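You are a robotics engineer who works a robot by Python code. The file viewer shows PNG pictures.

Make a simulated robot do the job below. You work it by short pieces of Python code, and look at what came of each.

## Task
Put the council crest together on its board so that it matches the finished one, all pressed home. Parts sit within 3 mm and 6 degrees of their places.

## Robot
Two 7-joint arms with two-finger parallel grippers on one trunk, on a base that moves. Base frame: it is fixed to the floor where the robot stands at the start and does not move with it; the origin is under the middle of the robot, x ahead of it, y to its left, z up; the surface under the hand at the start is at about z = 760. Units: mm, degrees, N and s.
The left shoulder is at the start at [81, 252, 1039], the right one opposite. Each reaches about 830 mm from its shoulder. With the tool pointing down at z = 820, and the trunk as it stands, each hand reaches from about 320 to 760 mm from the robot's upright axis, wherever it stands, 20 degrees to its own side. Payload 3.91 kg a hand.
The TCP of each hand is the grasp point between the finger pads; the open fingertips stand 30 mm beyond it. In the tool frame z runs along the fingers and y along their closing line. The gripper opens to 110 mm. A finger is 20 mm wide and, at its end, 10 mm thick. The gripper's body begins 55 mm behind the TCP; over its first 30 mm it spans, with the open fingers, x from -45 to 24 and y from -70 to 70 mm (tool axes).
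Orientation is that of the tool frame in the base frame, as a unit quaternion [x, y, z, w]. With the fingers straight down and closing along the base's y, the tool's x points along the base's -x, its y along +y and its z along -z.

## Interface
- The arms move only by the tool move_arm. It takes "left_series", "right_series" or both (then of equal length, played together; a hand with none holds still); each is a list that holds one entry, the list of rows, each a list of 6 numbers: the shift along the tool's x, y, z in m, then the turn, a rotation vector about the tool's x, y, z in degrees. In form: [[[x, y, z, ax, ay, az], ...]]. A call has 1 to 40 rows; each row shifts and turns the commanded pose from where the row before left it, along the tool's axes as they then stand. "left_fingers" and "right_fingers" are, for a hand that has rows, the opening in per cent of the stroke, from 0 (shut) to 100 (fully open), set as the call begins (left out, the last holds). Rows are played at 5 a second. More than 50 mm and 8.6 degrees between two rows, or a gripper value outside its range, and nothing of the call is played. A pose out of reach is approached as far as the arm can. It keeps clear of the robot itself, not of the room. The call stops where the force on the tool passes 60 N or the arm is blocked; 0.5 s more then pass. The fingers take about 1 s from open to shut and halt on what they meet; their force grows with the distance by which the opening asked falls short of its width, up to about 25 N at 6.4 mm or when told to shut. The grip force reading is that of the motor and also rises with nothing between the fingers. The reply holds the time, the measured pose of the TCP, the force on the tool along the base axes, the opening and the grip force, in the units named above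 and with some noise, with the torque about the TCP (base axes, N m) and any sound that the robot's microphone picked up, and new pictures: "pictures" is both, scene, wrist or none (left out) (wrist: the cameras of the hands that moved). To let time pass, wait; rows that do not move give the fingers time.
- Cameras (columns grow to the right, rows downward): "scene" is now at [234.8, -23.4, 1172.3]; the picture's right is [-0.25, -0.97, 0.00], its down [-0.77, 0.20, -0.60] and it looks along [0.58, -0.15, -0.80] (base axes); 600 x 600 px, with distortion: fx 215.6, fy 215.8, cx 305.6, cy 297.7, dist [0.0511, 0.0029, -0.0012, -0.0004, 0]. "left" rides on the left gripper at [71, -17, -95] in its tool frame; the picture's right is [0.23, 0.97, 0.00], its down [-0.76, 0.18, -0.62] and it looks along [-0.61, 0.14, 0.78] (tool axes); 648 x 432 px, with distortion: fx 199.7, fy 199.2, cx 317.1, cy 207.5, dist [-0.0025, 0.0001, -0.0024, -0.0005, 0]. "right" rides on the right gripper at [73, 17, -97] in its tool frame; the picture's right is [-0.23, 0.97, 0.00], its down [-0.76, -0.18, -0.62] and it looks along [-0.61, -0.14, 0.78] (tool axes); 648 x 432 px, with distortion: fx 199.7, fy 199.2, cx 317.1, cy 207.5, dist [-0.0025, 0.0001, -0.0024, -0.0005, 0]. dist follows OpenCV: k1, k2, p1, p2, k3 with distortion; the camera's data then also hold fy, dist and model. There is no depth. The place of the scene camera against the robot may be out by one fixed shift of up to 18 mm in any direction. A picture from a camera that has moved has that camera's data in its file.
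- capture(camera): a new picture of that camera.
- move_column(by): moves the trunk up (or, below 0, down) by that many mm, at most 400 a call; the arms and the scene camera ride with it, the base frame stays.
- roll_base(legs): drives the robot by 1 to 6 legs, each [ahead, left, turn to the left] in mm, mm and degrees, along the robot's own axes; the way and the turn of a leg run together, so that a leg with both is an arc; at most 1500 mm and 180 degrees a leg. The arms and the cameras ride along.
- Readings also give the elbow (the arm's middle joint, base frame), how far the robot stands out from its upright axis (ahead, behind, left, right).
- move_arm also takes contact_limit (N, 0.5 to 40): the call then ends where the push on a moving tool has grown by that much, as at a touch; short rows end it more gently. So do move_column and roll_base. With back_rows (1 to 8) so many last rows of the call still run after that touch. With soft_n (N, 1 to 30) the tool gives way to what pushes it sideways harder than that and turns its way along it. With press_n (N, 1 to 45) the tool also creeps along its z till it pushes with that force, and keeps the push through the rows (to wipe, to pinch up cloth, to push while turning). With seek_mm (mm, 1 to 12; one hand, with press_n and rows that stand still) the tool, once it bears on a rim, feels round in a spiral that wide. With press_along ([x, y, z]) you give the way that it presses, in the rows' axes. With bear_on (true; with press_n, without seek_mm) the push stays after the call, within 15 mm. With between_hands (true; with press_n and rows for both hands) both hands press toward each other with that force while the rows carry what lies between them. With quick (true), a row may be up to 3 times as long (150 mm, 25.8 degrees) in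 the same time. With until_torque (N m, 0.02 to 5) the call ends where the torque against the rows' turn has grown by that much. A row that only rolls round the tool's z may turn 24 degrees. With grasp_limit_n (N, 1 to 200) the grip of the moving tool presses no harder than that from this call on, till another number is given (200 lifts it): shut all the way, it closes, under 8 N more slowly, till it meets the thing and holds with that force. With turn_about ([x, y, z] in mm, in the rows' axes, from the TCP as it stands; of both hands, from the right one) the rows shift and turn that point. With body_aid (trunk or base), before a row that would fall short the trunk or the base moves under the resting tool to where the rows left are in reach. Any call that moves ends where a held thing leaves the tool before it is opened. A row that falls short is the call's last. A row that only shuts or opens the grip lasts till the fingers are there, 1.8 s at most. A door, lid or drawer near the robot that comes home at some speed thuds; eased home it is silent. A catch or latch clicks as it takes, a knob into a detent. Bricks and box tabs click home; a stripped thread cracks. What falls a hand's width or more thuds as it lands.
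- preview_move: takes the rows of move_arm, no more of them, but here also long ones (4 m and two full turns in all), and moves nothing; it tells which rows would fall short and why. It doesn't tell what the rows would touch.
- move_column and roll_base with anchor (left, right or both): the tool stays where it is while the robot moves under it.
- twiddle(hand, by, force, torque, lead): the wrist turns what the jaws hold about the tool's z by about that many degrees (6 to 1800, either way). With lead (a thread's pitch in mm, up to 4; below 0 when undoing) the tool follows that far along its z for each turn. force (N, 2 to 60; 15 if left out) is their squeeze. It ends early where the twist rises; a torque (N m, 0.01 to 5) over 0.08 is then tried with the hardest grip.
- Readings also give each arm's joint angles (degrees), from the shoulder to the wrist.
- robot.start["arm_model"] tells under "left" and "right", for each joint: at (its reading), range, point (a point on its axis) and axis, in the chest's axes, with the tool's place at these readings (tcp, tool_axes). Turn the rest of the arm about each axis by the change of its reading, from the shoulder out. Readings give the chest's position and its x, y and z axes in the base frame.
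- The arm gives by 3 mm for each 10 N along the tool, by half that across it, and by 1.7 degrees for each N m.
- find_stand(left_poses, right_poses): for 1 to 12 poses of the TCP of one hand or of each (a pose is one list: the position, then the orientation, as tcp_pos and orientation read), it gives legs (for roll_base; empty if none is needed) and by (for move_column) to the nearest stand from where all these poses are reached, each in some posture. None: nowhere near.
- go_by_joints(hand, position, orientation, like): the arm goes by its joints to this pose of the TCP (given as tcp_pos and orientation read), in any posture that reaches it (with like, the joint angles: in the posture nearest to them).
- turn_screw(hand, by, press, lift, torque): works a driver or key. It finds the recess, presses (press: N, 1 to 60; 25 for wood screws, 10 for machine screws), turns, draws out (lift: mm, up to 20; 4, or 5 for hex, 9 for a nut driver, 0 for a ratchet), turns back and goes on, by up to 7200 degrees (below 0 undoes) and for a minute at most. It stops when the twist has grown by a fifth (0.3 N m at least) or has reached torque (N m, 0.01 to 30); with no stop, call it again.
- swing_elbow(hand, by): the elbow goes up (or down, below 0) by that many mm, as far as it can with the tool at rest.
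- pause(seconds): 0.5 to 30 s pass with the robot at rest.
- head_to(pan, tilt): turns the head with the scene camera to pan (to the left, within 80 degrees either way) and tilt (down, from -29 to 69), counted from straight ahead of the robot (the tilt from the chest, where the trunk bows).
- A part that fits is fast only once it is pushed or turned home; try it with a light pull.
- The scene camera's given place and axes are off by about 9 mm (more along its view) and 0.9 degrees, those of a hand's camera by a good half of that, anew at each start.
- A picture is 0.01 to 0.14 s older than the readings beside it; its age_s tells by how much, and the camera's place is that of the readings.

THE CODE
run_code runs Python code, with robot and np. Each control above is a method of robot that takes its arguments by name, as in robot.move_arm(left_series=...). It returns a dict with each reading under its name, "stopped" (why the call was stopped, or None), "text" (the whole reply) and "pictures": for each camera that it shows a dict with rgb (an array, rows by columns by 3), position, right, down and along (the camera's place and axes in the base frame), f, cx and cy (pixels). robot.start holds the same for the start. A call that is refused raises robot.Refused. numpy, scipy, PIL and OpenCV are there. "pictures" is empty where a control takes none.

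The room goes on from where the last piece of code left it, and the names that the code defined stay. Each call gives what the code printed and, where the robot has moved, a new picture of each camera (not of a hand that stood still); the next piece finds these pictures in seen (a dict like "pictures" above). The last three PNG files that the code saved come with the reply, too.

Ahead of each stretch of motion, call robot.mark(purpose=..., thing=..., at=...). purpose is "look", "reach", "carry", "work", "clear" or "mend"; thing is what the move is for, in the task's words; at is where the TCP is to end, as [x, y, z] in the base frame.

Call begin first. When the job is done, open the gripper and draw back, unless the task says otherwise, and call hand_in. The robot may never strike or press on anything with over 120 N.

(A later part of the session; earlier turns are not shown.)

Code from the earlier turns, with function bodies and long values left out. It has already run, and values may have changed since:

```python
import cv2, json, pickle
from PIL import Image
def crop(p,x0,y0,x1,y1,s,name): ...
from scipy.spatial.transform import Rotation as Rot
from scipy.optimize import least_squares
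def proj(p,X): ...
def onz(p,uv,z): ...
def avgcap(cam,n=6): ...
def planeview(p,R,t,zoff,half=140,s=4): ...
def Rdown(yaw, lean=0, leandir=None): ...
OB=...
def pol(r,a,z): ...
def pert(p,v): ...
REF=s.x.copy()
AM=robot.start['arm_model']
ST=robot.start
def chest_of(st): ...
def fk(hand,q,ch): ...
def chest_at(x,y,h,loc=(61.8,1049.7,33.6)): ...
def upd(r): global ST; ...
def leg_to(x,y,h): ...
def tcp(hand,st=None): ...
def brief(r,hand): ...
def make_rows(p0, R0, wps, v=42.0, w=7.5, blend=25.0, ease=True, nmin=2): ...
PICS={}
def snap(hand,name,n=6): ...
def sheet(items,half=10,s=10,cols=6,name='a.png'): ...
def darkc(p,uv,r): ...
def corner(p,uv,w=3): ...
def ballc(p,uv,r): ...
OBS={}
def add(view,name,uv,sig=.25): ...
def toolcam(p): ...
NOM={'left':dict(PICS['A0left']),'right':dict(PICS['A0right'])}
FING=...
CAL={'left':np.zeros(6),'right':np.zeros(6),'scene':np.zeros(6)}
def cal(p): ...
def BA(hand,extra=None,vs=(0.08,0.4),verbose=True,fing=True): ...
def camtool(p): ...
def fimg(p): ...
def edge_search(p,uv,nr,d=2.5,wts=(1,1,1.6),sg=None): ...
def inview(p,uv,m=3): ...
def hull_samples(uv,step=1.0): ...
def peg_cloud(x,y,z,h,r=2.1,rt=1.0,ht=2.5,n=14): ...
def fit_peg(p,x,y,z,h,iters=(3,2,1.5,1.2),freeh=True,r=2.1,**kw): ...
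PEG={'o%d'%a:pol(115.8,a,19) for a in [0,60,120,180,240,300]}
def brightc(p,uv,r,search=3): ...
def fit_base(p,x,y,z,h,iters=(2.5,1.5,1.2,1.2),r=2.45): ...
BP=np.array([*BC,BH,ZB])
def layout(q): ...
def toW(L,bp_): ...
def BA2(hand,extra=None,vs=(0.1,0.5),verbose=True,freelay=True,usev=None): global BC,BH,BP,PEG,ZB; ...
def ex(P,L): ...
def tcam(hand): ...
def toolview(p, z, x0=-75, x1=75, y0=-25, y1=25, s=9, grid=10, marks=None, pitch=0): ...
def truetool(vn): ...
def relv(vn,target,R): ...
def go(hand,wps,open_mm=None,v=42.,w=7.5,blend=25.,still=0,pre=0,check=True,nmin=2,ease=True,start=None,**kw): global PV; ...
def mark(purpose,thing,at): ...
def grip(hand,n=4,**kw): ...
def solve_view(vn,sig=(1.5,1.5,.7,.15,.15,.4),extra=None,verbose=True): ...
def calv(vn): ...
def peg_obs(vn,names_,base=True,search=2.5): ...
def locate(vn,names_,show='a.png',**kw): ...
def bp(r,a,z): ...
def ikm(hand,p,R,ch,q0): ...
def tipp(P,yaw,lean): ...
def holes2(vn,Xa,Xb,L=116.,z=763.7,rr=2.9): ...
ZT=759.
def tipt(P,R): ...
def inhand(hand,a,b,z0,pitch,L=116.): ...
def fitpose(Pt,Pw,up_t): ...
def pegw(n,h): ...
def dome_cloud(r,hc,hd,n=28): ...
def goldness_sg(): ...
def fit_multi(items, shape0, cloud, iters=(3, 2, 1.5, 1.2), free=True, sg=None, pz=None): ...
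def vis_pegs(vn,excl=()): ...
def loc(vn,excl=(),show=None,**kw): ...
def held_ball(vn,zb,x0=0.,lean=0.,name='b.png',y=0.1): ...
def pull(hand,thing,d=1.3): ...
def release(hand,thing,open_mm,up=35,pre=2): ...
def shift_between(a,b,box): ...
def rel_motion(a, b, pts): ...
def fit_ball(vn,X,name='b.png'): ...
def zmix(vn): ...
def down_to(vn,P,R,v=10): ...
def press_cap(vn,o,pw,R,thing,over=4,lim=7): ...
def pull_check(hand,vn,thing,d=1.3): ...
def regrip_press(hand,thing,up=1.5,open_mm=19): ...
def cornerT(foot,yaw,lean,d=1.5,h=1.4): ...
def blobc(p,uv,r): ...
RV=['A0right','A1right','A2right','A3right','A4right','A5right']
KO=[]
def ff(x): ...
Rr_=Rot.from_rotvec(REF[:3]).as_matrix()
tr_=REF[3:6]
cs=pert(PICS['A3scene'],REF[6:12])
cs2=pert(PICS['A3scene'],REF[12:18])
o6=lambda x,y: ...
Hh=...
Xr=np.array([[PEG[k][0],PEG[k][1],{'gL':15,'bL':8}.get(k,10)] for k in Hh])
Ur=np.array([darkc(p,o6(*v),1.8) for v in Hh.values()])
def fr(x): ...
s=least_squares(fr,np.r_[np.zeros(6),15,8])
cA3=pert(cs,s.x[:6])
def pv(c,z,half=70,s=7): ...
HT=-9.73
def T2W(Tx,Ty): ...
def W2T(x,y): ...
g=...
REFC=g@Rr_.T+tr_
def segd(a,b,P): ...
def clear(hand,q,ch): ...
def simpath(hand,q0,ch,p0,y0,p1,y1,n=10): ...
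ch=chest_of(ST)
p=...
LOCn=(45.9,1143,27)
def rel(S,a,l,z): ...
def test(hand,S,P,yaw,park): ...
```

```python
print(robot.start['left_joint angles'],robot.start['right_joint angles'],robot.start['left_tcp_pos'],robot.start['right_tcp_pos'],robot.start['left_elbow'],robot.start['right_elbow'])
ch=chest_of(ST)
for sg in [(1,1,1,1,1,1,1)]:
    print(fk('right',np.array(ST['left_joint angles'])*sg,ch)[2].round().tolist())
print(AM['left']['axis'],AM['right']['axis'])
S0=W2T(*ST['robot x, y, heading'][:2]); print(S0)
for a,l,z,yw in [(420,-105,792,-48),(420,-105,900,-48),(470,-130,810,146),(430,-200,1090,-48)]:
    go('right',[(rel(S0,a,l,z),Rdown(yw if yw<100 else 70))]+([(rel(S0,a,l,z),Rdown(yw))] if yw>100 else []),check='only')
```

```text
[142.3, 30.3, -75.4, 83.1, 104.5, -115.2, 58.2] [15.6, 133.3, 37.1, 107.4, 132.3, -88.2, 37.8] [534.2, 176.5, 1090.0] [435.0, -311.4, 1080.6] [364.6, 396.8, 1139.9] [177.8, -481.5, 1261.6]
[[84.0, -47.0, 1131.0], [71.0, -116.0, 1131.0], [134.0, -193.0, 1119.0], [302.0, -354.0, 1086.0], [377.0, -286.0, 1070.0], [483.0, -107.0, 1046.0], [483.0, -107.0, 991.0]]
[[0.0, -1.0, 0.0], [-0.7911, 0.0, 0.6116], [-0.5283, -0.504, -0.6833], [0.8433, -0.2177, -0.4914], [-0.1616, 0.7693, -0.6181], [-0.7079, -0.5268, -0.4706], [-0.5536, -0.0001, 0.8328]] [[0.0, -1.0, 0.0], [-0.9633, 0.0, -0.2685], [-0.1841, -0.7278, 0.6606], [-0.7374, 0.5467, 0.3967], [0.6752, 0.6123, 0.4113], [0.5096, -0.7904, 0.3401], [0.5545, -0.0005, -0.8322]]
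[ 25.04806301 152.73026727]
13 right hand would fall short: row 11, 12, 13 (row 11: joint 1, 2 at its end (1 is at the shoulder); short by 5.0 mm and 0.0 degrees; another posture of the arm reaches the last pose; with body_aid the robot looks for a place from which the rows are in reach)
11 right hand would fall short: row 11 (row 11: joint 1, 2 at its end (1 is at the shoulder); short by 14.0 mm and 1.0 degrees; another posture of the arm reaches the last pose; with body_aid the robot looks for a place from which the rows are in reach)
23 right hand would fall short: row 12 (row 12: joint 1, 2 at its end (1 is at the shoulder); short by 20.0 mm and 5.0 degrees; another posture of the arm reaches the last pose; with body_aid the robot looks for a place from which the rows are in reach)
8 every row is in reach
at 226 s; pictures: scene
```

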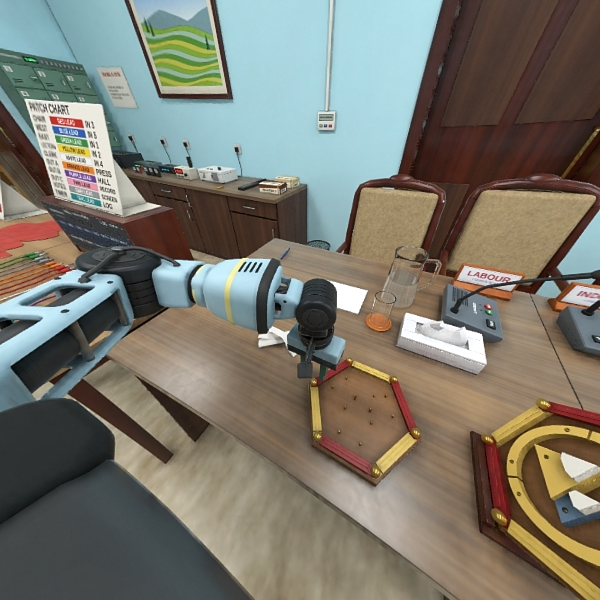

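```python
qn=np.array([130,40,-95,100,85,-100,40.])
S1=(25,-570); ch1=chest_at(*T2W(*S1),HT,LOCn)
for z in (900,950):
  for yw in (-48,-2):
    qh,e,m,j=ikm('right',np.array([324,-762,z]),Rdown(yw),ch1,qn); print(z,yw,qh.round(),round(e,1),round(m),j)
qh=ikm('right',np.array([324,-762,930]),Rdown(-48),ch1,qn)[0]
q0=np.array(ST['right_joint angles'])
for t in np.linspace(0,1,7):
    p,R,pts=fk('right',q0*(1-t)+qh*t,ch1); print(round(t,2),(W2T(*p[:2])-S1).round(),round(p[2]),R[:,2].round(2),'elbow',(W2T(*pts[3][:2])-S1).round(),round(pts[3][2]))
def test2(hand,S,P,yaw,q0):
    chs=chest_at(*T2W(*S),HT,LOCn); P=np.array(P,float)
    q=ikm(hand,np.r_[P[:2],1090],Rdown(yaw),chs,q0); o=simpath(hand,q[0],chs,np.r_[P[:2],1090],yaw,P,yaw,6)
    print(hand,S,'yaw',yaw,'top',round(q[1],1),round(q[2]),q[3],'| end',o[1:],o[0].round())
def qy(hand,yaw): q=qn.copy(); q[6]=(70+(yaw+10)) if hand=='left' else 70-(yaw+10); return q
for S in [(25,-570),(0,-570),(25,-520)]:
    for P,yw in [([324,-762,792],-48),([372,-850,792],180),([468,-872,792],166),([420,-680,792],100)]: test2('right',S,P,yw,qy('right',yw))
    for P,yw in [([490,-573,792],-200),([308,-572,792],-60),([367,-447,792],-154),([515,-720,792],-76)]: test2('left',S,P,yw,qy('left',yw))
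for S in [(25,260),(25,300),(70,300)]:
    for L,yw in [([28,-19,0],146),([24,7,0],80),([-69,-25,0],40)]: test2('right',S,np.r_[toW(L,BP)[0][:2],810],yw,qy('right',yw))
    for L,yw in [([25,69,0],-120),([24,42,0],-40),([-14,18,0],-100),([69,-25,0],-20)]: test2('left',S,np.r_[toW(L,BP)[0][:2],810],yw,qy('left',yw))
```

```text
900 -48 [113.  36. -94. 118.  85. -86. 120.] 0.0 26 4
900 -2 [114.  36. -95. 118.  85. -85.  74.] 0.0 26 4
950 -48 [120.  36. -93. 118.  92. -88. 120.] 0.0 26 4
950 -2 [116.  36. -88. 118.  90. -92.  74.] 0.0 23 6
0.0 [ 434. -311.] 1184 [ 0.01 -0.   -1.  ] elbow [ 168. -469.] 1366
0.17 [ 403. -432.] 1152 [ 0.09  0.09 -0.99] elbow [  94. -537.] 1305
0.33 [ 386. -468.] 1070 [ 0.12  0.25 -0.96] elbow [  70. -577.] 1211
0.5 [ 402. -416.] 989 [ 0.09  0.4  -0.91] elbow [ 106. -583.] 1121
0.67 [ 426. -309.] 946 [-0.01  0.44 -0.9 ] elbow [ 186. -556.] 1070
0.83 [ 432. -197.] 934 [-0.07  0.3  -0.95] elbow [ 279. -501.] 1076
1.0 [ 423. -126.] 930 [ 0.  0. -1.] elbow [ 349. -426.] 1136
right (25, -570) yaw -48 top 0.0 18 6 | end (np.float64(0.0), 32, 4, [680, 470, 454], array([  208., -1030.,  1083.])) [ 109.   33. -108.  112.   75.  -72.  120.]
right (25, -570) yaw 180 top 0.0 17 6 | end (np.float64(0.0), 39, 3, [680, 548, 533], array([  179., -1064.,  1094.])) [ 111.   41. -108.  102.   80.  -70. -126.]
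right (25, -570) yaw 166 top 0.0 19 6 | end (np.float64(0.0), 37, 3, [679, 556, 541], array([  221., -1015.,  1099.])) [ 112.   30. -110.   75.   92.  -67. -130.]
right (25, -570) yaw 100 top 0.0 20 6 | end (np.float64(0.0), 36, 2, [634, 372, 357], array([ 264., -924., 1089.])) [ 111.   13. -108.   84.   86.  -70.  -37.]
left (25, -570) yaw -200 top 0.0 20 6 | end (np.float64(0.0), 38, 3, [66, 76, 241], array([ 365., -313., 1093.])) [ 111.   17. -109.   77.   89.  -69. -130.]
left (25, -570) yaw -60 top 0.0 20 6 | end (np.float64(0.0), 29, 4, [37, 47, 271], array([ 359., -282., 1075.])) [ 108.   22. -108.  115.   73.  -74.   46.]
left (25, -570) yaw -154 top 0.0 17 6 | end (np.float64(0.0), 27, 4, [50, 29, 137], array([ 320., -161., 1089.])) [ 109.   44. -109.  117.   73.  -71.  -68.]
left (25, -570) yaw -76 top 0.0 7 2 | end (np.float64(0.0), 6, 2, [195, 208, 387], array([ 306., -503., 1050.])) [101. -17. -90.  24.  80. -78. -24.]
right (0, -570) yaw -48 top 0.0 20 6 | end (np.float64(0.0), 38, 4, [690, 470, 454], array([  191., -1018.,  1092.])) [ 111.   31. -109.  106.   78.  -70.  116.]
right (0, -570) yaw 180 top 0.0 20 6 | end (np.float64(0.0), 35, 3, [692, 548, 533], array([  169., -1046.,  1107.])) [ 114.   38. -112.   96.   85.  -67. -130.]
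right (0, -570) yaw 166 top 0.0 20 6 | end (np.float64(0.0), 36, 3, [684, 556, 541], array([ 209., -992., 1099.])) [ 112.   26. -111.   67.   96.  -67. -135.]
right (0, -570) yaw 100 top 0.0 20 6 | end (np.float64(0.0), 34, 2, [626, 372, 357], array([ 243., -909., 1089.])) [ 111.   11. -108.   77.   88.  -70.  -42.]
left (0, -570) yaw -200 top 0.0 20 6 | end (np.float64(0.0), 37, 7, [79, 89, 241], array([ 341., -326., 1092.])) [ 111.   14. -109.   69.   92.  -69. -135.]
left (0, -570) yaw -60 top 0.0 20 6 | end (np.float64(0.0), 34, 4, [46, 56, 271], array([ 335., -280., 1077.])) [ 108.   22. -108.  110.   75.  -73.   41.]
left (0, -570) yaw -154 top 0.0 19 6 | end (np.float64(0.0), 32, 4, [66, 41, 137], array([ 303., -169., 1099.])) [ 112.   42. -111.  112.   76.  -69.  -71.]
left (0, -570) yaw -76 top 13.5 1 2 | end (np.float64(14.6), 0, 2, [246, 262, 377], array([ 265., -524., 1056.])) [100. -23. -70.  11.  61. -78. -33.]
right (25, -520) yaw -48 top 0.0 14 6 | end (np.float64(0.0), 30, 4, [637, 470, 454], array([  180., -1018.,  1077.])) [ 106.   42. -105.  114.   73.  -74.  114.]
right (25, -520) yaw 180 top 0.0 18 6 | end (np.float64(0.0), 35, 3, [637, 548, 533], array([  162., -1039.,  1107.])) [ 113.   47. -112.  102.   82.  -67. -132.]
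right (25, -520) yaw 166 top 0.0 19 6 | end (np.float64(0.0), 36, 3, [637, 556, 541], array([ 211., -991., 1104.])) [ 113.   35. -111.   76.   93.  -66. -135.]
right (25, -520) yaw 100 top 0.0 20 6 | end (np.float64(0.0), 38, 3, [615, 372, 357], array([ 257., -918., 1092.])) [ 111.   20. -109.   90.   84.  -70.  -39.]
left (25, -520) yaw -200 top 0.0 20 6 | end (np.float64(0.0), 32, 2, [60, 70, 241], array([ 372., -309., 1089.])) [ 111.    9. -109.   71.   91.  -70. -128.]
left (25, -520) yaw -60 top 0.0 20 6 | end (np.float64(0.0), 36, 4, [29, 39, 271], array([ 370., -282., 1069.])) [ 107.   14. -107.  108.   74.  -75.   48.]
left (25, -520) yaw -154 top 0.0 16 6 | end (np.float64(0.0), 29, 4, [27, 8, 137], array([ 345., -152., 1071.])) [ 106.   37. -105.  115.   72.  -75.  -63.]
left (25, -520) yaw -76 top 18.5 0 2 | end (np.float64(19.5), 0, 2, [195, 213, 370], array([ 295., -482., 1053.])) [101. -23. -90.  19.  79. -76. -23.]
right (25, 260) yaw 146 top 0.0 20 6 | end (np.float64(0.0), 39, 3, [32, 40, 121], array([ 375., -176., 1100.])) [ 112.   26. -108.  104.   81.  -72.  -75.]
right (25, 260) yaw 80 top 0.0 20 6 | end (np.float64(0.0), 39, 3, [36, 45, 125], array([ 381., -165., 1101.])) [ 113.   24. -108.   98.   83.  -71.  -14.]
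right (25, 260) yaw 40 top 0.0 20 6 | end (np.float64(0.0), 33, 2, [73, 83, 218], array([ 410.,  -91., 1094.])) [ 112.   10. -107.   94.   83.  -73.   36.]
left (25, 260) yaw -120 top 0.0 14 2 | end (np.float64(0.0), 15, 2, [450, 209, 125], array([ 469.,  359., 1047.])) [102.  -8. -91.  54.  77. -82. -47.]
left (25, 260) yaw -40 top 0.0 17 2 | end (np.float64(0.0), 18, 2, [465, 211, 125], array([ 476.,  376., 1045.])) [102.  -5. -92.  63.  76. -83.  40.]
left (25, 260) yaw -100 top 0.0 20 6 | end (np.float64(0.0), 25, 2, [524, 244, 163], array([ 497.,  415., 1094.])) [ 112.    2. -107.   78.   88.  -72.  -13.]
left (25, 260) yaw -20 top 0.0 14 2 | end (np.float64(0.0), 14, 2, [438, 171, 80], array([ 462.,  356., 1029.])) [ 98.  -9. -91.  71.  72. -86.  71.]
right (25, 300) yaw 146 top 0.0 20 6 | end (np.float64(0.0), 37, 4, [41, 49, 121], array([ 362., -168., 1104.])) [ 113.   32. -109.  107.   80.  -71.  -78.]
right (25, 300) yaw 80 top 0.0 20 6 | end (np.float64(0.0), 38, 3, [44, 53, 125], array([ 370., -157., 1105.])) [ 113.   30. -109.  101.   83.  -71.  -16.]
right (25, 300) yaw 40 top 0.0 20 6 | end (np.float64(0.0), 40, 2, [75, 85, 218], array([ 405.,  -89., 1095.])) [ 112.   17. -107.   99.   82.  -73.   35.]
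left (25, 300) yaw -120 top 0.0 4 2 | end (np.float64(0.0), 5, 2, [441, 209, 125], array([ 450.,  350., 1051.])) [101. -18. -90.  41.  77. -82. -51.]
left (25, 300) yaw -40 top 0.0 9 2 | end (np.float64(0.0), 9, 2, [459, 211, 125], array([ 462.,  372., 1044.])) [101. -14. -90.  53.  75. -83.  37.]
left (25, 300) yaw -100 top 0.0 19 2 | end (np.float64(0.0), 19, 2, [513, 244, 163], array([ 488.,  423., 1058.])) [104.  -4. -97.  70.  80. -80. -15.]
left (25, 300) yaw -20 top 0.0 5 2 | end (np.float64(0.0), 6, 2, [436, 171, 80], array([ 447.,  354., 1032.])) [ 98. -17. -90.  60.  71. -86.  68.]
right (70, 300) yaw 146 top 0.0 19 6 | end (np.float64(0.0), 27, 4, [24, 33, 121], array([ 396., -186., 1095.])) [ 111.   34. -108.  117.   76.  -73.  -71.]
right (70, 300) yaw 80 top 0.0 20 6 | end (np.float64(0.0), 33, 4, [32, 42, 125], array([ 404., -177., 1101.])) [ 113.   32. -109.  111.   78.  -72.   -9.]
right (70, 300) yaw 40 top 0.0 20 6 | end (np.float64(0.0), 36, 4, [67, 77, 218], array([ 446., -103., 1090.])) [ 111.   18. -107.  108.   78.  -74.   43.]
left (70, 300) yaw -120 top 0.0 11 2 | end (np.float64(0.0), 11, 2, [465, 209, 125], array([ 510.,  374., 1040.])) [100. -12. -90.  59.  74. -84. -39.]
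left (70, 300) yaw -40 top 0.0 13 2 | end (np.float64(0.0), 13, 2, [474, 211, 125], array([ 514.,  386., 1034.])) [ 99. -10. -91.  67.  73. -85.  47.]
left (70, 300) yaw -100 top 0.0 20 6 | end (np.float64(0.0), 20, 2, [532, 244, 163], array([ 540.,  420., 1088.])) [ 110.   -3. -106.   81.   86.  -74.   -5.]
left (70, 300) yaw -20 top 0.0 8 2 | end (np.float64(0.0), 8, 2, [439, 171, 80], array([ 493.,  358., 1019.])) [ 96. -15. -90.  71.  69. -88.  77.]
at 226 s; pictures: none, as the robot has not moved
```

```python
S1=np.array([45,-570.])
mark('reach','first ring arc',[490,-573,792])
r=upd(robot.move_column(by=60)); brief(r,'left'); brief(r,'right')
S0=W2T(*ST['robot x, y, heading'][:2])
go('left',[(rel(S0,500,170,1000),Rdown(-55)),(rel(S0,500,170,1095),Rdown(-105))],open_mm=30)
ch=chest_of(ST); print(ch[0],np.degrees(np.arcsin(-ch[1][2,0])), W2T(*ch[0][:2])-S0)
```

```text
t=227.0 left p=[543.7 225.5 914.8] yaw=-9.76 z=[ 0.002  0.004 -1.   ] F=[0.3, 0.1, 0.5] M=[0.0, 0.04, -0.02] open=32.4 gf=0.2 q=[79.5, 35.6, -66.6, 104.2, 67.1, -100.1, 62.0] el=[420.3, 506.5, 1065.8] base=[50.5, 146.3, -10.4] chest=[78.2, 137.6, 1205.8] stopped=None
t=227.0 right p=[ 426.5 -241.7 1240.4] yaw=-10.21 z=[ 0.002 -0.    -1.   ] F=[-0.6, 0.3, 0.3] M=[0.01, -0.02, -0.01] open=110.1 gf=0.1 q=[-2.5, 138.2, 35.7, 100.0, 133.7, -86.1, 33.0] el=[135.3, -341.2, 1430.5] base=[50.5, 146.3, -10.4] chest=[78.2, 137.6, 1205.8] stopped=None
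t=230.5 left p=[ 572.8  230.3 1098.2] yaw=-105.11 z=[-0.002 -0.001 -1.   ] F=[-0.5, 0.8, -0.6] M=[-0.01, 0.0, 0.02] open=30.2 gf=0.1 q=[111.2, 36.7, -76.7, 98.0, 93.3, -103.8, -33.0] el=[451.2, 506.3, 1211.3] base=[50.4, 146.3, -10.4] chest=[77.7, 137.7, 1205.4] stopped=None
   >> left joints allow a turn about the tool's z of: [130.0, -200.0]
[  77.7  137.7 1205.4] 19.761158010728398 [28.26217812 -3.8793412 ]
at 230 s; pictures: scene, right, left
```

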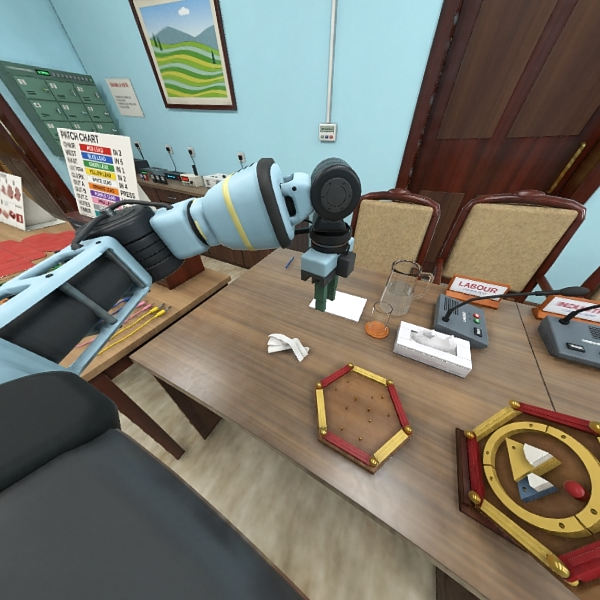

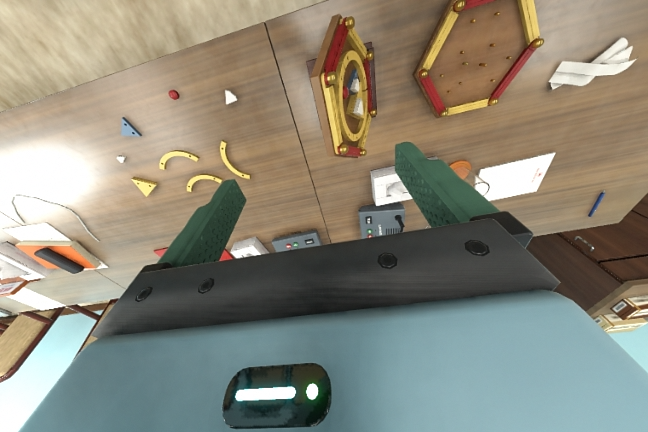

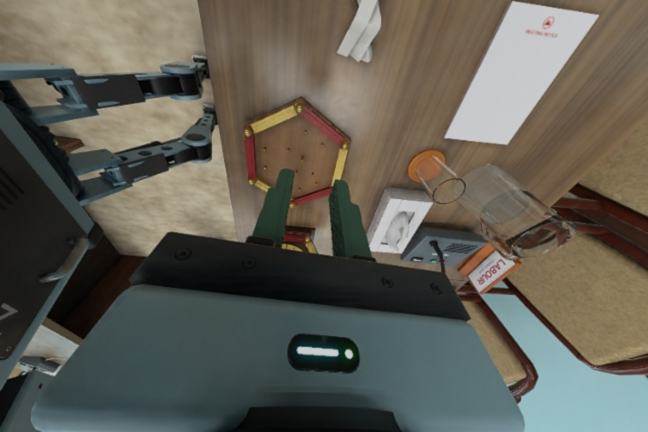

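```python
snap('right','A6right'); p=avgcap('scene',10); p['hand']='scene'; PICS['A6scene']=p
LOCn=(28.3,1205,19.8)
S1=np.array([60,-570.])
for P,yw in [([324,-762,792],-48)]: test2('right',S1,P,yw,qy('right',yw))
for P,yw in [([490,-573,792],-200)]: test2('left',S1,P,yw,qy('left',yw))
mark('reach','blue mountain and first ring arc',[324,-762,792])
r=upd(robot.roll_base(legs=[leg_to(*T2W(*S1),HT)])); brief(r,'left'); brief(r,'right')
crop(PICS['A6scene'],455,400,600,600,5,'a.png')
```

```text
right [  60. -570.] yaw -48 top 0.0 21 6 | end (np.float64(0.0), 35, 4, [687, 470, 454], array([  216., -1027.,  1098.])) [  92.   32. -108.  109.   66.  -70.  121.]
left [  60. -570.] yaw -200 top 0.0 20 6 | end (np.float64(0.0), 40, 2, [70, 80, 241], array([ 370., -313., 1098.])) [  93.   17. -103.   75.   79.  -69. -129.]
t=237.3 left p=[ 485.1 -482.7 1097.3] yaw=-104.54 z=[-0.002 -0.001 -1.   ] F=[-0.5, 0.0, 0.4] M=[0.0, 0.04, 0.03] open=30.2 gf=0.0 q=[111.2, 36.7, -76.7, 98.0, 93.3, -103.8, -32.9] el=[362.9, -213.1, 1211.3] base=[-33.6, -578.5, -9.6] chest=[-8.3, -580.7, 1205.1] stopped=None
t=237.3 right p=[ 341.5 -954.2 1241.6] yaw=-9.76 z=[ 0.006  0.001 -1.   ] F=[-0.4, 0.9, 0.3] M=[-0.01, 0.01, -0.02] open=110.1 gf=0.0 q=[-2.2, 138.2, 35.8, 100.0, 133.7, -86.2, 33.1] el=[48.7, -1059.6, 1430.4] base=[-33.6, -578.5, -9.6] chest=[-8.3, -580.7, 1205.1] stopped=None
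at 237 s; pictures: scene, right, left, a.png
```

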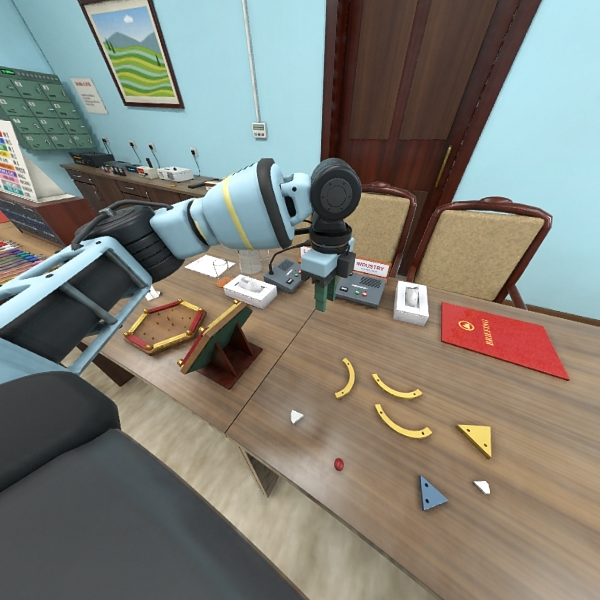

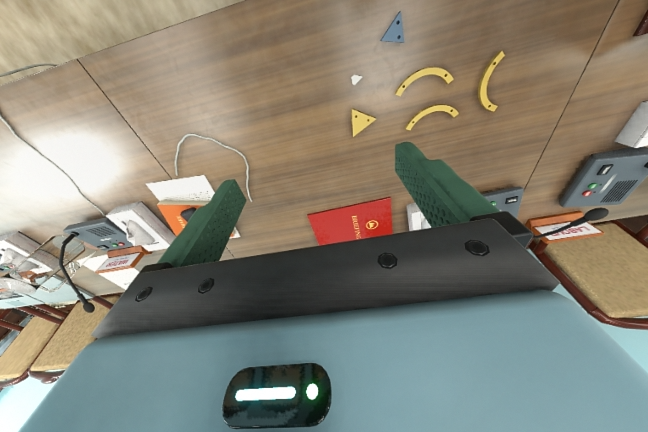

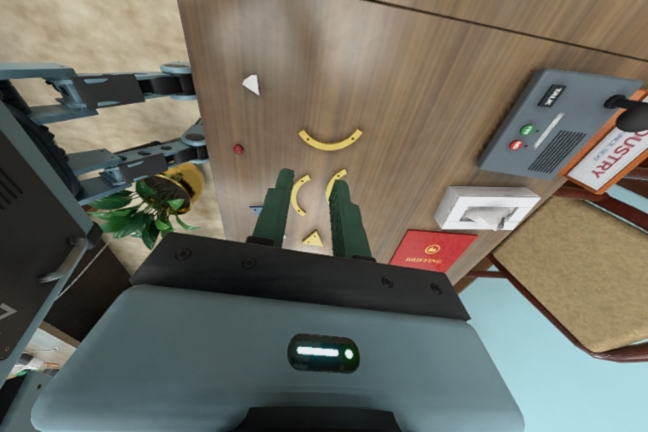

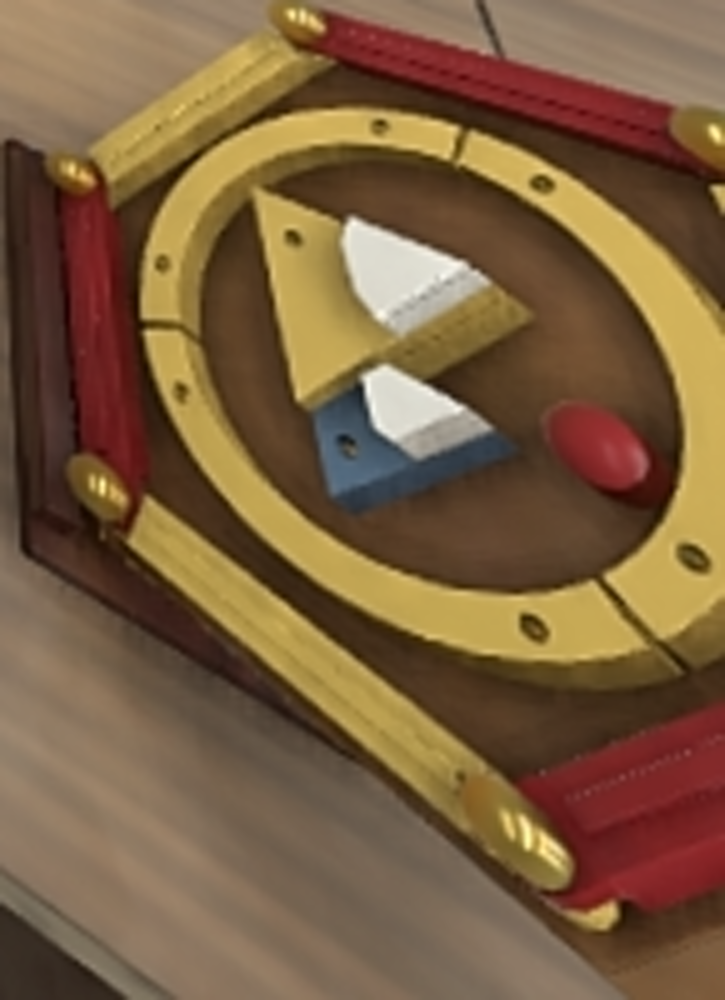

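```python
snap('right','B0right',8); snap('left','B0left',8); p=avgcap('scene',8); p['hand']='scene'; PICS['B0scene']=p
print('pot',onz(cal(PICS['B0left']),(185,185),150).round(),W2T(*onz(cal(PICS['B0left']),(185,185),150)[0][:2]).round(), 'leaves',W2T(*onz(cal(PICS['B0left']),(120,205),450)[0][:2]).round(), ST['stands out'])
HP={'A1':(563,-554,769),'A2':(466,-553,769),'B1':(537,-645,769),'B2':(527,-742,769),'C1':(447,-658,769),'C2':(431,-754,769),'blT':(308,-750,767.5),'blL':(333,-751,767.5),'goT':(471,-854,774),'goL':(450,-881,774)}
it=[]
for vn in ['A0right','A1right','A4right','A5right','A6right','B0right','B0left']:
    p=PICS[vn]; c=cal(p)
    for k,X in HP.items():
        uv=proj(c,X)[0]
        if not inview(p,uv[None],8)[0]: continue
        t=p['rgb'][int(uv[1])-3:int(uv[1])+4,int(uv[0])-3:int(uv[0])+4].astype(float)
        if (t[...,1]>t[...,0]*1.15).mean()>.05 and not k.startswith('bl'): continue
        if k.startswith('bl') and (t[...,2]>t[...,1]).mean()<.3: continue
        g=cv2.GaussianBlur(p['rgb'][...,:2].astype(np.float32).sum(-1),(0,0),.7); g=g-cv2.GaussianBlur(g,(0,0),1.5)
        u,v=np.round(uv).astype(int); w=g[v-2:v+3,u-2:u+3]; j,i=np.unravel_index(w.argmin(),w.shape); u+=i-2; v+=j-2
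        sub=lambda a,b,c_:.5*(a-c_)/(a-2*b+c_)
        q=np.array([u+sub(*g[v,u-1:u+2]),v+sub(*g[v-1:v+2,u])]); add(vn,k,q,.3); it.append((vn+k,p,q,uv))
sheet(it,8,7,12,'a.png')
```

```text
pot [[ -341. -1048.   150.]] [ -158. -1091.] leaves [ -294. -1035.] [553.0, 280.0, 501.0, 542.0]
at 237 s; pictures: a.png
```

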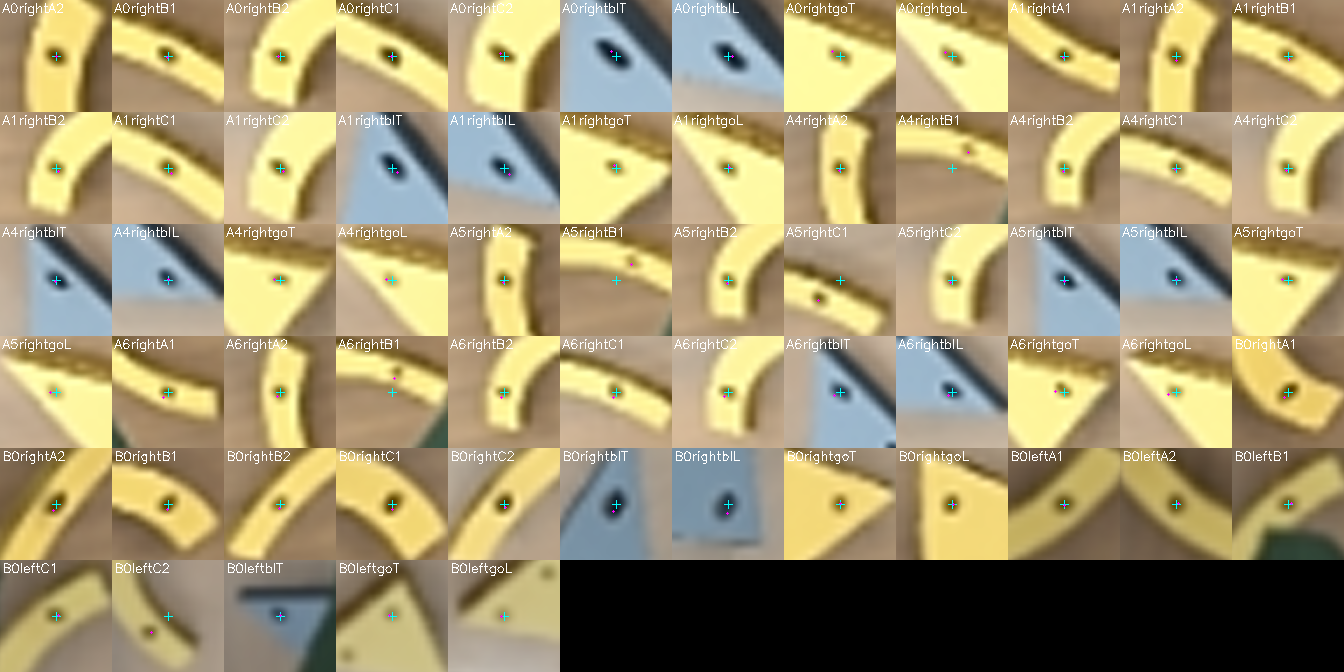

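```python
for k in [('A4right','B1'),('A5right','B1'),('A5right','C1'),('A6right','B1'),('B0left','C2')]: OBS.pop(k,None)
HN=list(HP); VW=RV+['A6right','B0right','B0left']
def ff(x):
    Q=np.array([[a*9.5,b*(op/2+x[6]),30] for (a,b,op),_ in FING['right']])
    o=[((proj(pert(NOM['right'],x[:6]),Q)-np.array([u for _,u in FING['right']]))/.4).ravel(),x[:6]/np.array([.5]*3+[10]*3),[(x[6]-.8)/.3]]
    V=x[7:7+6*len(VW)].reshape(-1,6); X=x[7+6*len(VW):].reshape(-1,3); o.append((V/np.array([.1]*3+[.7]*3)).ravel())
    C={n:pert(PICS[n],(x[:6] if 'right' in n else CAL['left'])+V[i]) for i,n in enumerate(VW)}
    for n,k,q in KO: o.append((proj(C[n],pegw(k,PEG[k][2]/2))[0]-q)/.7)
    for (n,k),(q,sg) in OBS.items():
        if k in HN and n in C: o.append((proj(C[n],X[HN.index(k)])[0]-q)/.25)
    o.append([(np.linalg.norm(X[i]-X[i+1])-L)/.2 for i,L in zip(range(0,10,2),[97.69]*3+[24.7,34.93])]); o.append([(X[i,2]-X[i+1,2])/.1 for i in range(0,10,2)]+[(X[0,2]-X[2,2])/.1,(X[0,2]-X[4,2])/.1])
    return np.concatenate(o)
s=least_squares(ff,np.r_[CAL['right'],.8,np.zeros(6*len(VW)),np.ravel(list(HP.values()))],loss='soft_l1'); sd=np.sqrt(np.diag(np.linalg.inv(s.jac.T@s.jac)))
print(s.x[:7].round(2),np.sqrt(np.mean(s.fun**2)),sd[:7].round(2)); CAL['right']=s.x[:6]
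HP=dict(zip(HN,s.x[7+6*len(VW):].reshape(-1,3)))
for k in HN: print(k,HP[k].round(1))
print(s.x[7:7+6*len(VW)].reshape(-1,6).round(2))
# parts: polygon (u,v) in the board frame, holes, thickness
def arcpoly(a0,a1,ri=66.,ro=80.,n=20):
    a=np.radians(np.linspace(a0,a1,n+1)); return np.r_[np.c_[ro*np.cos(a),ro*np.sin(a)],np.c_[ri*np.cos(a[::-1]),ri*np.sin(a[::-1])]]
def pose_from(Pb,Pw):
    # part pose as a board-like pose [x,y,heading] from two points
    db=np.array(Pb[1])-Pb[0]; dw=np.array(Pw[1][:2])-Pw[0][:2]; h=np.degrees(np.arctan2(dw[1],dw[0])-np.arctan2(-db[0],db[1]))
    h=(h+180)%360-180; m=toW(np.r_[np.mean(Pb,0),0],[0,0,h,0])[0]; return np.r_[np.mean(Pw,0)[:2]-m[:2],h,ZT]
PP={'blue':pose_from([PEG['bT'][:2],PEG['bL'][:2]],[HP['blT'],HP['blL']]),'gold':pose_from([PEG['gT'][:2],PEG['gL'][:2]],[HP['goT'],HP['goL']])}
for k,(a,b) in {'A':('A1','A2'),'B':('B2','B1'),'C':('C2','C1')}.items(): PP[k]=pose_from([PEG['r132'][:2],PEG['r48'][:2]],[HP[a],HP[b]])
for k in PP: print(k,PP[k].round(1))
print(toW([28,-19.2,0],PP['blue']),toW([[0,73,0]],PP['A']),toW([[0,73,0]],PP['B']))
```

```text
[-0.08 -0.41 -0.09  1.3   2.69  5.01  0.98] 0.6893476489500264 [0.1  0.07 0.06 0.27 0.29 0.65 0.26]
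A1 [ 562.7 -553.9  767.5]
A2 [ 465.  -553.5  767.5]
B1 [ 536.  -645.7  767.5]
B2 [ 526.  -742.9  767.5]
C1 [ 445.9 -659.   767.5]
C2 [ 430.3 -755.4  767.5]
blT [ 307.1 -750.2  767.3]
blL [ 331.6 -751.7  767.3]
goT [ 472.1 -855.5  772.3]
goL [ 450.4 -882.7  772.3]
[[-0.05  0.01 -0.09  0.28 -0.09 -0.1 ]
 [ 0.   -0.04 -0.01 -0.06 -0.13  1.13]
 [ 0.01 -0.09 -0.1   0.46  0.23 -0.18]
 [-0.   -0.    0.    0.01 -0.01 -0.01]
 [-0.03 -0.03  0.03  0.21 -0.15 -0.48]
 [-0.03 -0.04  0.06  0.18 -0.22 -0.66]
 [ 0.05  0.06  0.02 -0.01  0.32 -0.18]
 [ 0.04  0.06  0.01 -0.11  0.06  0.37]
 [-0.01  0.02 -0.   -0.03 -0.05 -0.1 ]]
blue [ 299.7 -773.3  155.2  759. ]
gold [ 482.  -872.6   75.1  759. ]
A [ 514.1 -499.4  -90.2  759. ]
B [ 585.  -699.9  174.1  759. ]
C [ 491.7 -715.9  170.8  759. ]
[[ 328.85268953 -755.90995713  759.        ]] [[ 513.80044159 -572.43853815  759.        ]] [[ 512.37142134 -692.3863624   759.        ]]
at 237 s; pictures: none, as the robot has not moved
```

```python
gB=toW([28,-19.2,0],PP['blue'])[0]; yB=PP['blue'][2]+155.3-90-270
ch=chest_of(ST); qh,e,m,j=ikm('right',np.r_[gB[:2],905],Rdown(yB),ch,np.array([112,36,-98,112,85,-82,120.])); print(yB,qh.round(),e,m,j)
q0=np.array(ST['right_joint angles']); Sx=W2T(*ST['robot x, y, heading'][:2])
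for t in np.linspace(0,1,7):
    p,R,pts=fk('right',q0*(1-t)+qh*t,ch); print(round(t,2),(W2T(*p[:2])-Sx).round(),round(p[2]),R[:,2].round(2),'elbow',(W2T(*pts[3][:2])-Sx).round(),round(pts[3][2]))
mark('reach','blue mountain',np.r_[gB[:2],792])
try:
    r=upd(robot.go_by_joints(hand='right',position=[float(gB[0]),float(gB[1]),905.],orientation=[float(x) for x in Rdown(yB).as_quat()],like=[float(x) for x in qh])); brief(r,'right')
except robot.Refused as e: print('refused',e)
```

```text
-49.5212999323233 [ 104.   34. -103.  118.   78.  -78.  125.] 1.843786780722129e-05 26.378773144645876 4
0.0 [ 434. -308.] 1242 [ 0. -0. -1.] elbow [ 164. -459.] 1430
0.17 [ 400. -450.] 1198 [ 0.08  0.06 -0.99] elbow [  86. -532.] 1372
0.33 [ 373. -491.] 1096 [ 0.1   0.21 -0.97] elbow [  56. -575.] 1275
0.5 [ 382. -430.] 993 [ 0.05  0.36 -0.93] elbow [  86. -581.] 1177
0.67 [ 402. -306.] 934 [-0.04  0.4  -0.92] elbow [ 165. -550.] 1116
0.83 [ 401. -183.] 915 [-0.09  0.27 -0.96] elbow [ 260. -490.] 1112
1.0 [ 387. -114.] 905 [ 0.  0. -1.] elbow [ 336. -410.] 1164
refused it found no way there; nothing moved
at 237 s; pictures: scene
```

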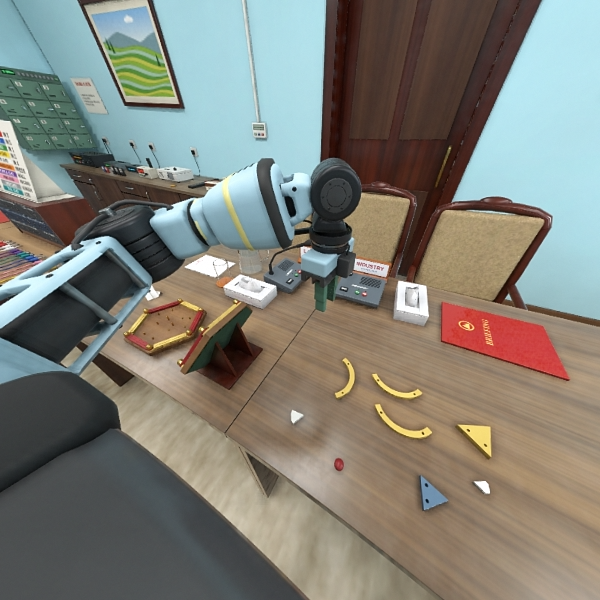

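```python
def dev(q0,q1):
    P=np.array([fk('right',q0*(1-t)+q1*t,ch)[0] for t in np.linspace(0,1,21)]); d=P[-1]-P[0]; t=np.clip((P-P[0])@d/(d@d),0,1)
    return np.linalg.norm(P-(P[0]+t[:,None]*d),axis=1).max(),P[:,2].min()-P[-1,2]
for a,l,z in [(387,-114,905),(400,-180,930),(400,-220,950),(400,-260,950),(400,-300,950),(400,-260,1000),(420,-200,1050),(400,-200,905)]:
    for qq in ([112,36,-98,112,85,-82,120.],[130,45,-115,112,95,-72,120.],[80,45,-80,112,65,-90,120.]):
        q1,e,m,j=ikm('right',rel(Sx,a,l,z),Rdown(yB),ch,np.array(qq)); print((a,l,z),q1.round(),round(e),np.round(dev(q0,q1)),fk('right',q1,ch)[2][3][2].round())
```

```text
(387, -114, 905) [ 104.   34. -103.  118.   78.  -78.  125.] 0 [247.   0.] 1164.0
(387, -114, 905) [ 116.   30. -117.  118.   84.  -66.  127.] 0 [235.   0.] 1220.0
(387, -114, 905) [ 85.  34. -81. 118.  70. -94. 121.] 0 [262.  -4.] 1082.0
(400, -180, 930) [ 108.   45. -102.  120.   82.  -79.  116.] 0 [236.   0.] 1183.0
(400, -180, 930) [ 122.   41. -119.  120.   87.  -67.  117.] 0 [227.   0.] 1239.0
(400, -180, 930) [ 86.  45. -77. 120.  74. -95. 112.] 0 [243.  -2.] 1102.0
(400, -220, 950) [ 110.   52. -101.  122.   84.  -81.  110.] 0 [227.   0.] 1194.0
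(400, -220, 950) [ 125.   49. -119.  122.   89.  -70.  111.] 0 [221.   0.] 1247.0
(400, -220, 950) [ 88.  52. -75. 122.  77. -95. 108.] 0 [230.  -1.] 1120.0
(400, -260, 950) [ 110.   59. -102.  123.   84.  -80.  104.] 0 [222.   0.] 1194.0
(400, -260, 950) [ 126.   56. -120.  123.   88.  -71.  105.] 0 [220.   0.] 1241.0
(400, -260, 950) [ 86.  58. -73. 123.  78. -94. 102.] 0 [220.   0.] 1127.0
(400, -300, 950) [ 110.   65. -102.  122.   84.  -80.   97.] 0 [217.   0.] 1195.0
(400, -300, 950) [ 127.   62. -122.  122.   88.  -72.   98.] 0 [217.   0.] 1238.0
(400, -300, 950) [ 86.  64. -73. 122.  79. -91.  96.] 0 [209.   0.] 1138.0
(400, -260, 1000) [115.  60. -98. 124.  90. -86. 104.] 0 [215.  -1.] 1212.0
(400, -260, 1000) [ 132.   57. -118.  124.   95.  -76.  103.] 0 [213.  -1.] 1262.0
(400, -260, 1000) [ 98.  59. -78. 124.  86. -95. 103.] 0 [212.  -1.] 1164.0
(420, -200, 1050) [119.  48. -93. 118.  97. -90. 110.] 0 [214.  -7.] 1235.0
(420, -200, 1050) [ 134.   46. -112.  118.  103.  -79.  108.] 0 [208.  -3.] 1292.0
(420, -200, 1050) [ 105.   47.  -77.  118.   92. -100.  110.] 0 [218. -12.] 1186.0
(400, -200, 905) [ 106.   48. -104.  120.   79.  -76.  113.] 0 [239.   0.] 1173.0
(400, -200, 905) [ 119.   44. -121.  120.   84.  -66.  115.] 0 [231.   0.] 1225.0
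(400, -200, 905) [ 83.  48. -78. 120.  71. -92. 109.] 0 [245.  -0.] 1096.0
at 237 s; pictures: none, as the robot has not moved
```

```python
def pvw(hand,wps,**kw):
    p0,R0=tcp(hand); rows=make_rows(p0,R0,wps,**kw); r=robot.preview_move(**{hand+'_series':[rows]}); return len(rows),r
for via in [None,(420,-330,950),(400,-400,1000),(400,-400,900),(400,-470,950),(380,-520,950),(480,-400,900),(520,-300,900)]:
    w=([(rel(Sx,*via),Rdown(-30))] if via else [])+[(np.r_[gB[:2],860],Rdown(yB)),(np.r_[gB[:2],792],Rdown(yB))]
    n,r=pvw('right',w,blend=100); print(via,n,r['text'][:150],[k for k in r if k not in('text','pictures')])
```

```text
None 14 right hand would fall short: row 11, 12, 13, 14 (row 11: joint 1, 2 at its end (1 is at the shoulder); short by 20.0 mm and 2.0 degrees; another postu ['stopped', 'right hand would fall short']
(420, -330, 950) 17 right hand would fall short: row 14, 15, 16, 17 (row 14: joint 1, 2 at its end (1 is at the shoulder); short by 15.0 mm and 1.0 degrees; another postu ['stopped', 'right hand would fall short']
(400, -400, 1000) 18 right hand would fall short: row 15, 16, 17, 18 (row 15: joint 1, 2 at its end (1 is at the shoulder); short by 13.0 mm and 1.0 degrees; another postu ['stopped', 'right hand would fall short']
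(400, -400, 900) 19 right hand would fall short: row 16, 17, 18, 19 (row 16: joint 1, 2 at its end (1 is at the shoulder); short by 11.0 mm and 1.0 degrees; another postu ['stopped', 'right hand would fall short']
(400, -470, 950) 21 right hand would fall short: row 18, 19, 20, 21 (row 18: joint 1, 2 at its end (1 is at the shoulder); short by 12.0 mm and 1.0 degrees; another postu ['stopped', 'right hand would fall short']
(380, -520, 950) 23 right hand would fall short: row 20, 21, 22, 23 (row 20: joint 1, 2 at its end (1 is at the shoulder); short by 13.0 mm and 1.0 degrees; another postu ['stopped', 'right hand would fall short']
(480, -400, 900) 20 right hand would fall short: row 17, 18, 19, 20 (row 17: joint 1, 2 at its end (1 is at the shoulder); short by 16.0 mm and 1.0 degrees; another postu ['stopped', 'right hand would fall short']
(520, -300, 900) 18 right hand would fall short: row 15, 16, 17, 18 (row 15: joint 1, 2 at its end (1 is at the shoulder); short by 25.0 mm and 2.0 degrees; another postu ['stopped', 'right hand would fall short']
at 237 s; pictures: scene
```

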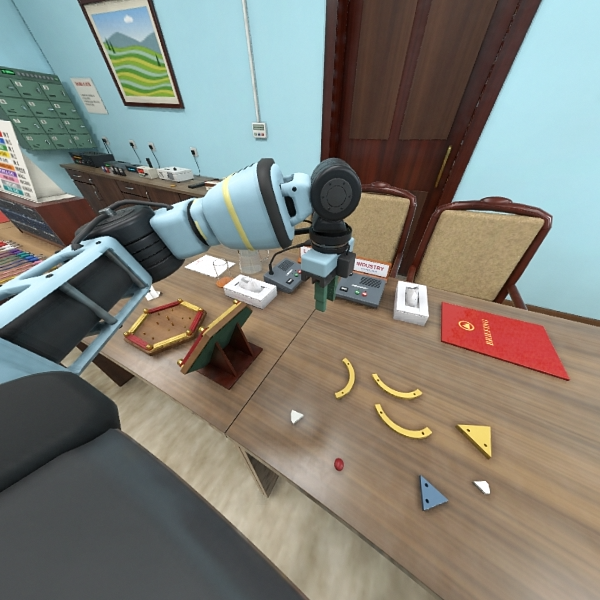

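```python
res=[]
for a in (400,450,500):
  for l in (-250,-300,-350,-400):
    for z in (950,1000,1050,1100):
      for qq in ([112,56,-98,112,85,-82,100.],[130,55,-115,112,95,-72,100.],[85,60,-70,112,75,-95,100.]):
        q1,e,m,j=ikm('right',rel(Sx,a,l,z),Rdown(-35),ch,np.array(qq)); d=dev(q0,q1)[0]
        L=np.linalg.norm(rel(Sx,a,l,z)-np.r_[gB[:2],850])+np.linalg.norm(rel(Sx,a,l,z)-tcp('right')[0])
        if e<1 and d<188: res.append((round(L),round(d),a,l,z,q1.round().tolist()))
for x in sorted(res)[:12]: print(x)
```

```text
(496, 186, 400, -350, 1100, [129.0, 71.0, -96.0, 118.0, 102.0, -98.0, 73.0])
(509, 188, 400, -350, 1050, [107.0, 72.0, -80.0, 120.0, 93.0, -97.0, 74.0])
(553, 171, 400, -400, 1100, [136.0, 76.0, -103.0, 115.0, 101.0, -98.0, 64.0])
(553, 174, 400, -400, 1100, [145.0, 75.0, -114.0, 115.0, 102.0, -96.0, 63.0])
(553, 174, 400, -400, 1100, [147.0, 75.0, -116.0, 115.0, 102.0, -95.0, 63.0])
(565, 178, 400, -400, 1050, [113.0, 78.0, -86.0, 116.0, 94.0, -96.0, 64.0])
(565, 182, 400, -400, 1050, [121.0, 78.0, -96.0, 116.0, 95.0, -94.0, 64.0])
(585, 173, 400, -400, 1000, [87.0, 77.0, -66.0, 117.0, 86.0, -94.0, 64.0])
(612, 183, 400, -400, 950, [82.0, 77.0, -70.0, 116.0, 82.0, -87.0, 64.0])
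at 237 s; pictures: none, as the robot has not moved
```

```python
mark('reach','blue mountain',np.r_[gB[:2],792])
P=rel(Sx,400,-350,1095)
try:
    r=upd(robot.go_by_joints(hand='right',position=[float(x) for x in P],orientation=[float(x) for x in Rdown(-35).as_quat()],like=[129.,71,-96,118,102,-98,73])); brief(r,'right')
except robot.Refused as e: print('refused',e)
def go2(wl,wr,ol=None,orr=None,v=42.,w=7.5,blend=25.,still=0,pre=0,check=True,**kw):
    W={'left':wl,'right':wr}; n=max(len(make_rows(*tcp(h),W[h],v,w,blend)) for h in W)
    a={h+'_series':[[[0.]*6]*pre+make_rows(*tcp(h),W[h],v,w,blend,True,n)+[[0.]*6]*still] for h in W}
    if check:
        PV=robot.preview_move(**a)
        if check=='only': print(n,PV['text']); return
        if not PV['text'].startswith('every row is in reach'): raise RuntimeError(PV['text'])
    if ol is not None: a['left_fingers']=float(ol/1.1)
    if orr is not None: a['right_fingers']=float(orr/1.1)
    r=upd(robot.move_arm(**a,**kw)); brief(r,'left'); brief(r,'right'); return r
gA=toW(pol(73,70,0),PP['A'])[0]; yA=PP['A'][2]+70-90-90; print(gA,yA)
go2([(np.r_[gA[:2],850],Rdown(yA))],[(np.r_[gB[:2],850],Rdown(yB))],check='only')
```

```text
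t=242.8 right p=[ 300.7 -991.9 1095.9] yaw=-35.02 z=[ 0.001  0.002 -1.   ] F=[-0.2, 0.0, 0.3] M=[0.03, 0.05, 0.0] open=110.1 gf=0.1 q=[122.6, 71.3, -89.6, 118.4, 99.9, -99.1, 73.2] el=[44.4, -1155.4, 1230.8] base=[-33.6, -578.7, -9.6] chest=[-8.3, -579.3, 1207.3] stopped=None
[ 488.85224427 -567.92816146  759.        ] -200.24779323201585
15 every row is in reach
at 243 s; pictures: scene, right
```

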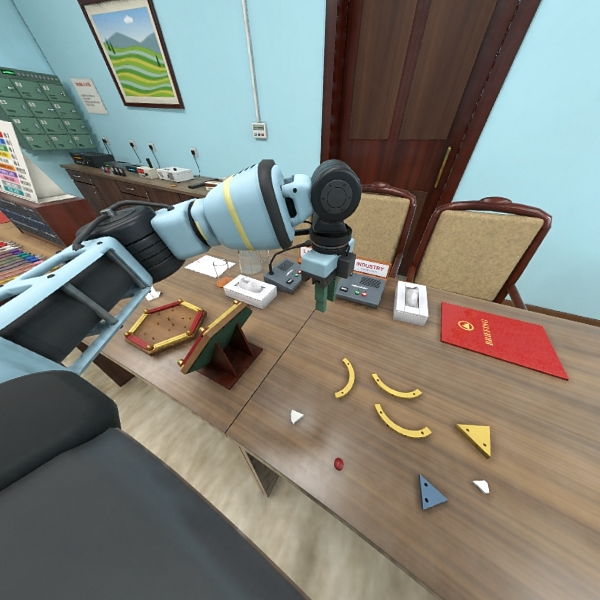

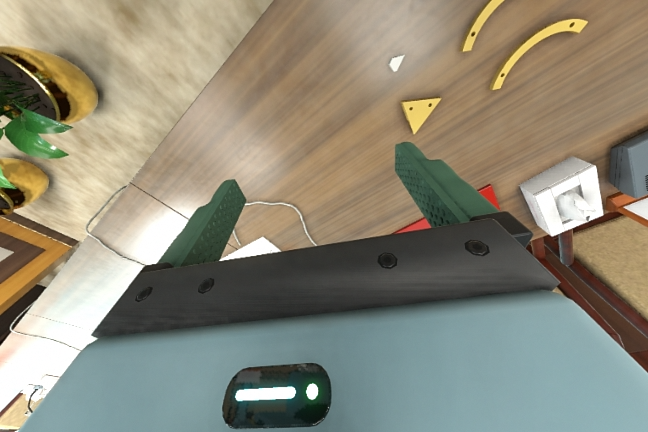

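```python
snap('right','B1right',4)
mark('reach','first ring arc (left hand) and blue mountain (right hand)',np.r_[gA[:2],850])
r=go2([(np.r_[gA[:2],850],Rdown(yA))],[(np.r_[gB[:2],850],Rdown(yB))],ol=32,orr=60)
ch=chest_of(ST); print(clear('left',np.array(ST['left_joint angles']),ch))
snap('left','aAh',8); snap('right','blh',8)
Image.fromarray(cv2.resize(PICS['aAh']['rgb'][:280,130:520],None,fx=3,fy=3,interpolation=cv2.INTER_CUBIC)).save('a.png')
Image.fromarray(cv2.resize(PICS['blh']['rgb'][:280,130:520],None,fx=3,fy=3,interpolation=cv2.INTER_CUBIC)).save('b.png')
```

```text
t=246.1 left p=[ 486.7 -565.2  849.6] yaw=159.85 z=[ 0.     0.002 -1.   ] F=[0.3, -0.6, -0.2] M=[0.0, -0.01, -0.03] open=32.0 gf=0.0 q=[92.6, 22.4, -92.4, 83.6, 74.9, -79.6, -127.6] el=[373.5, -288.8, 1101.0] base=[-33.6, -578.7, -9.6] chest=[-8.6, -580.6, 1205.1] stopped=None
   >> left joints allow a turn about the tool's z of: [40.0, -330.0]
   >> right joints allow a turn about the tool's z of: [50.0, -300.0]
t=246.1 right p=[ 328.9 -754.7  849.3] yaw=-49.54 z=[ 0.    -0.004 -1.   ] F=[-0.5, 0.1, -0.3] M=[-0.02, -0.01, 0.01] open=60.0 gf=0.0 q=[97.5, 32.2, -104.8, 113.2, 71.5, -75.2, 124.6] el=[225.4, -1033.5, 1129.2] base=[-33.6, -578.7, -9.6] chest=[-8.6, -580.6, 1205.1] stopped=None
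   >> left joints allow a turn about the tool's z of: [40.0, -330.0]
   >> right joints allow a turn about the tool's z of: [50.0, -300.0]
[62, 72, 236]
at 246 s; pictures: scene, right, left, a.png, b.png
```

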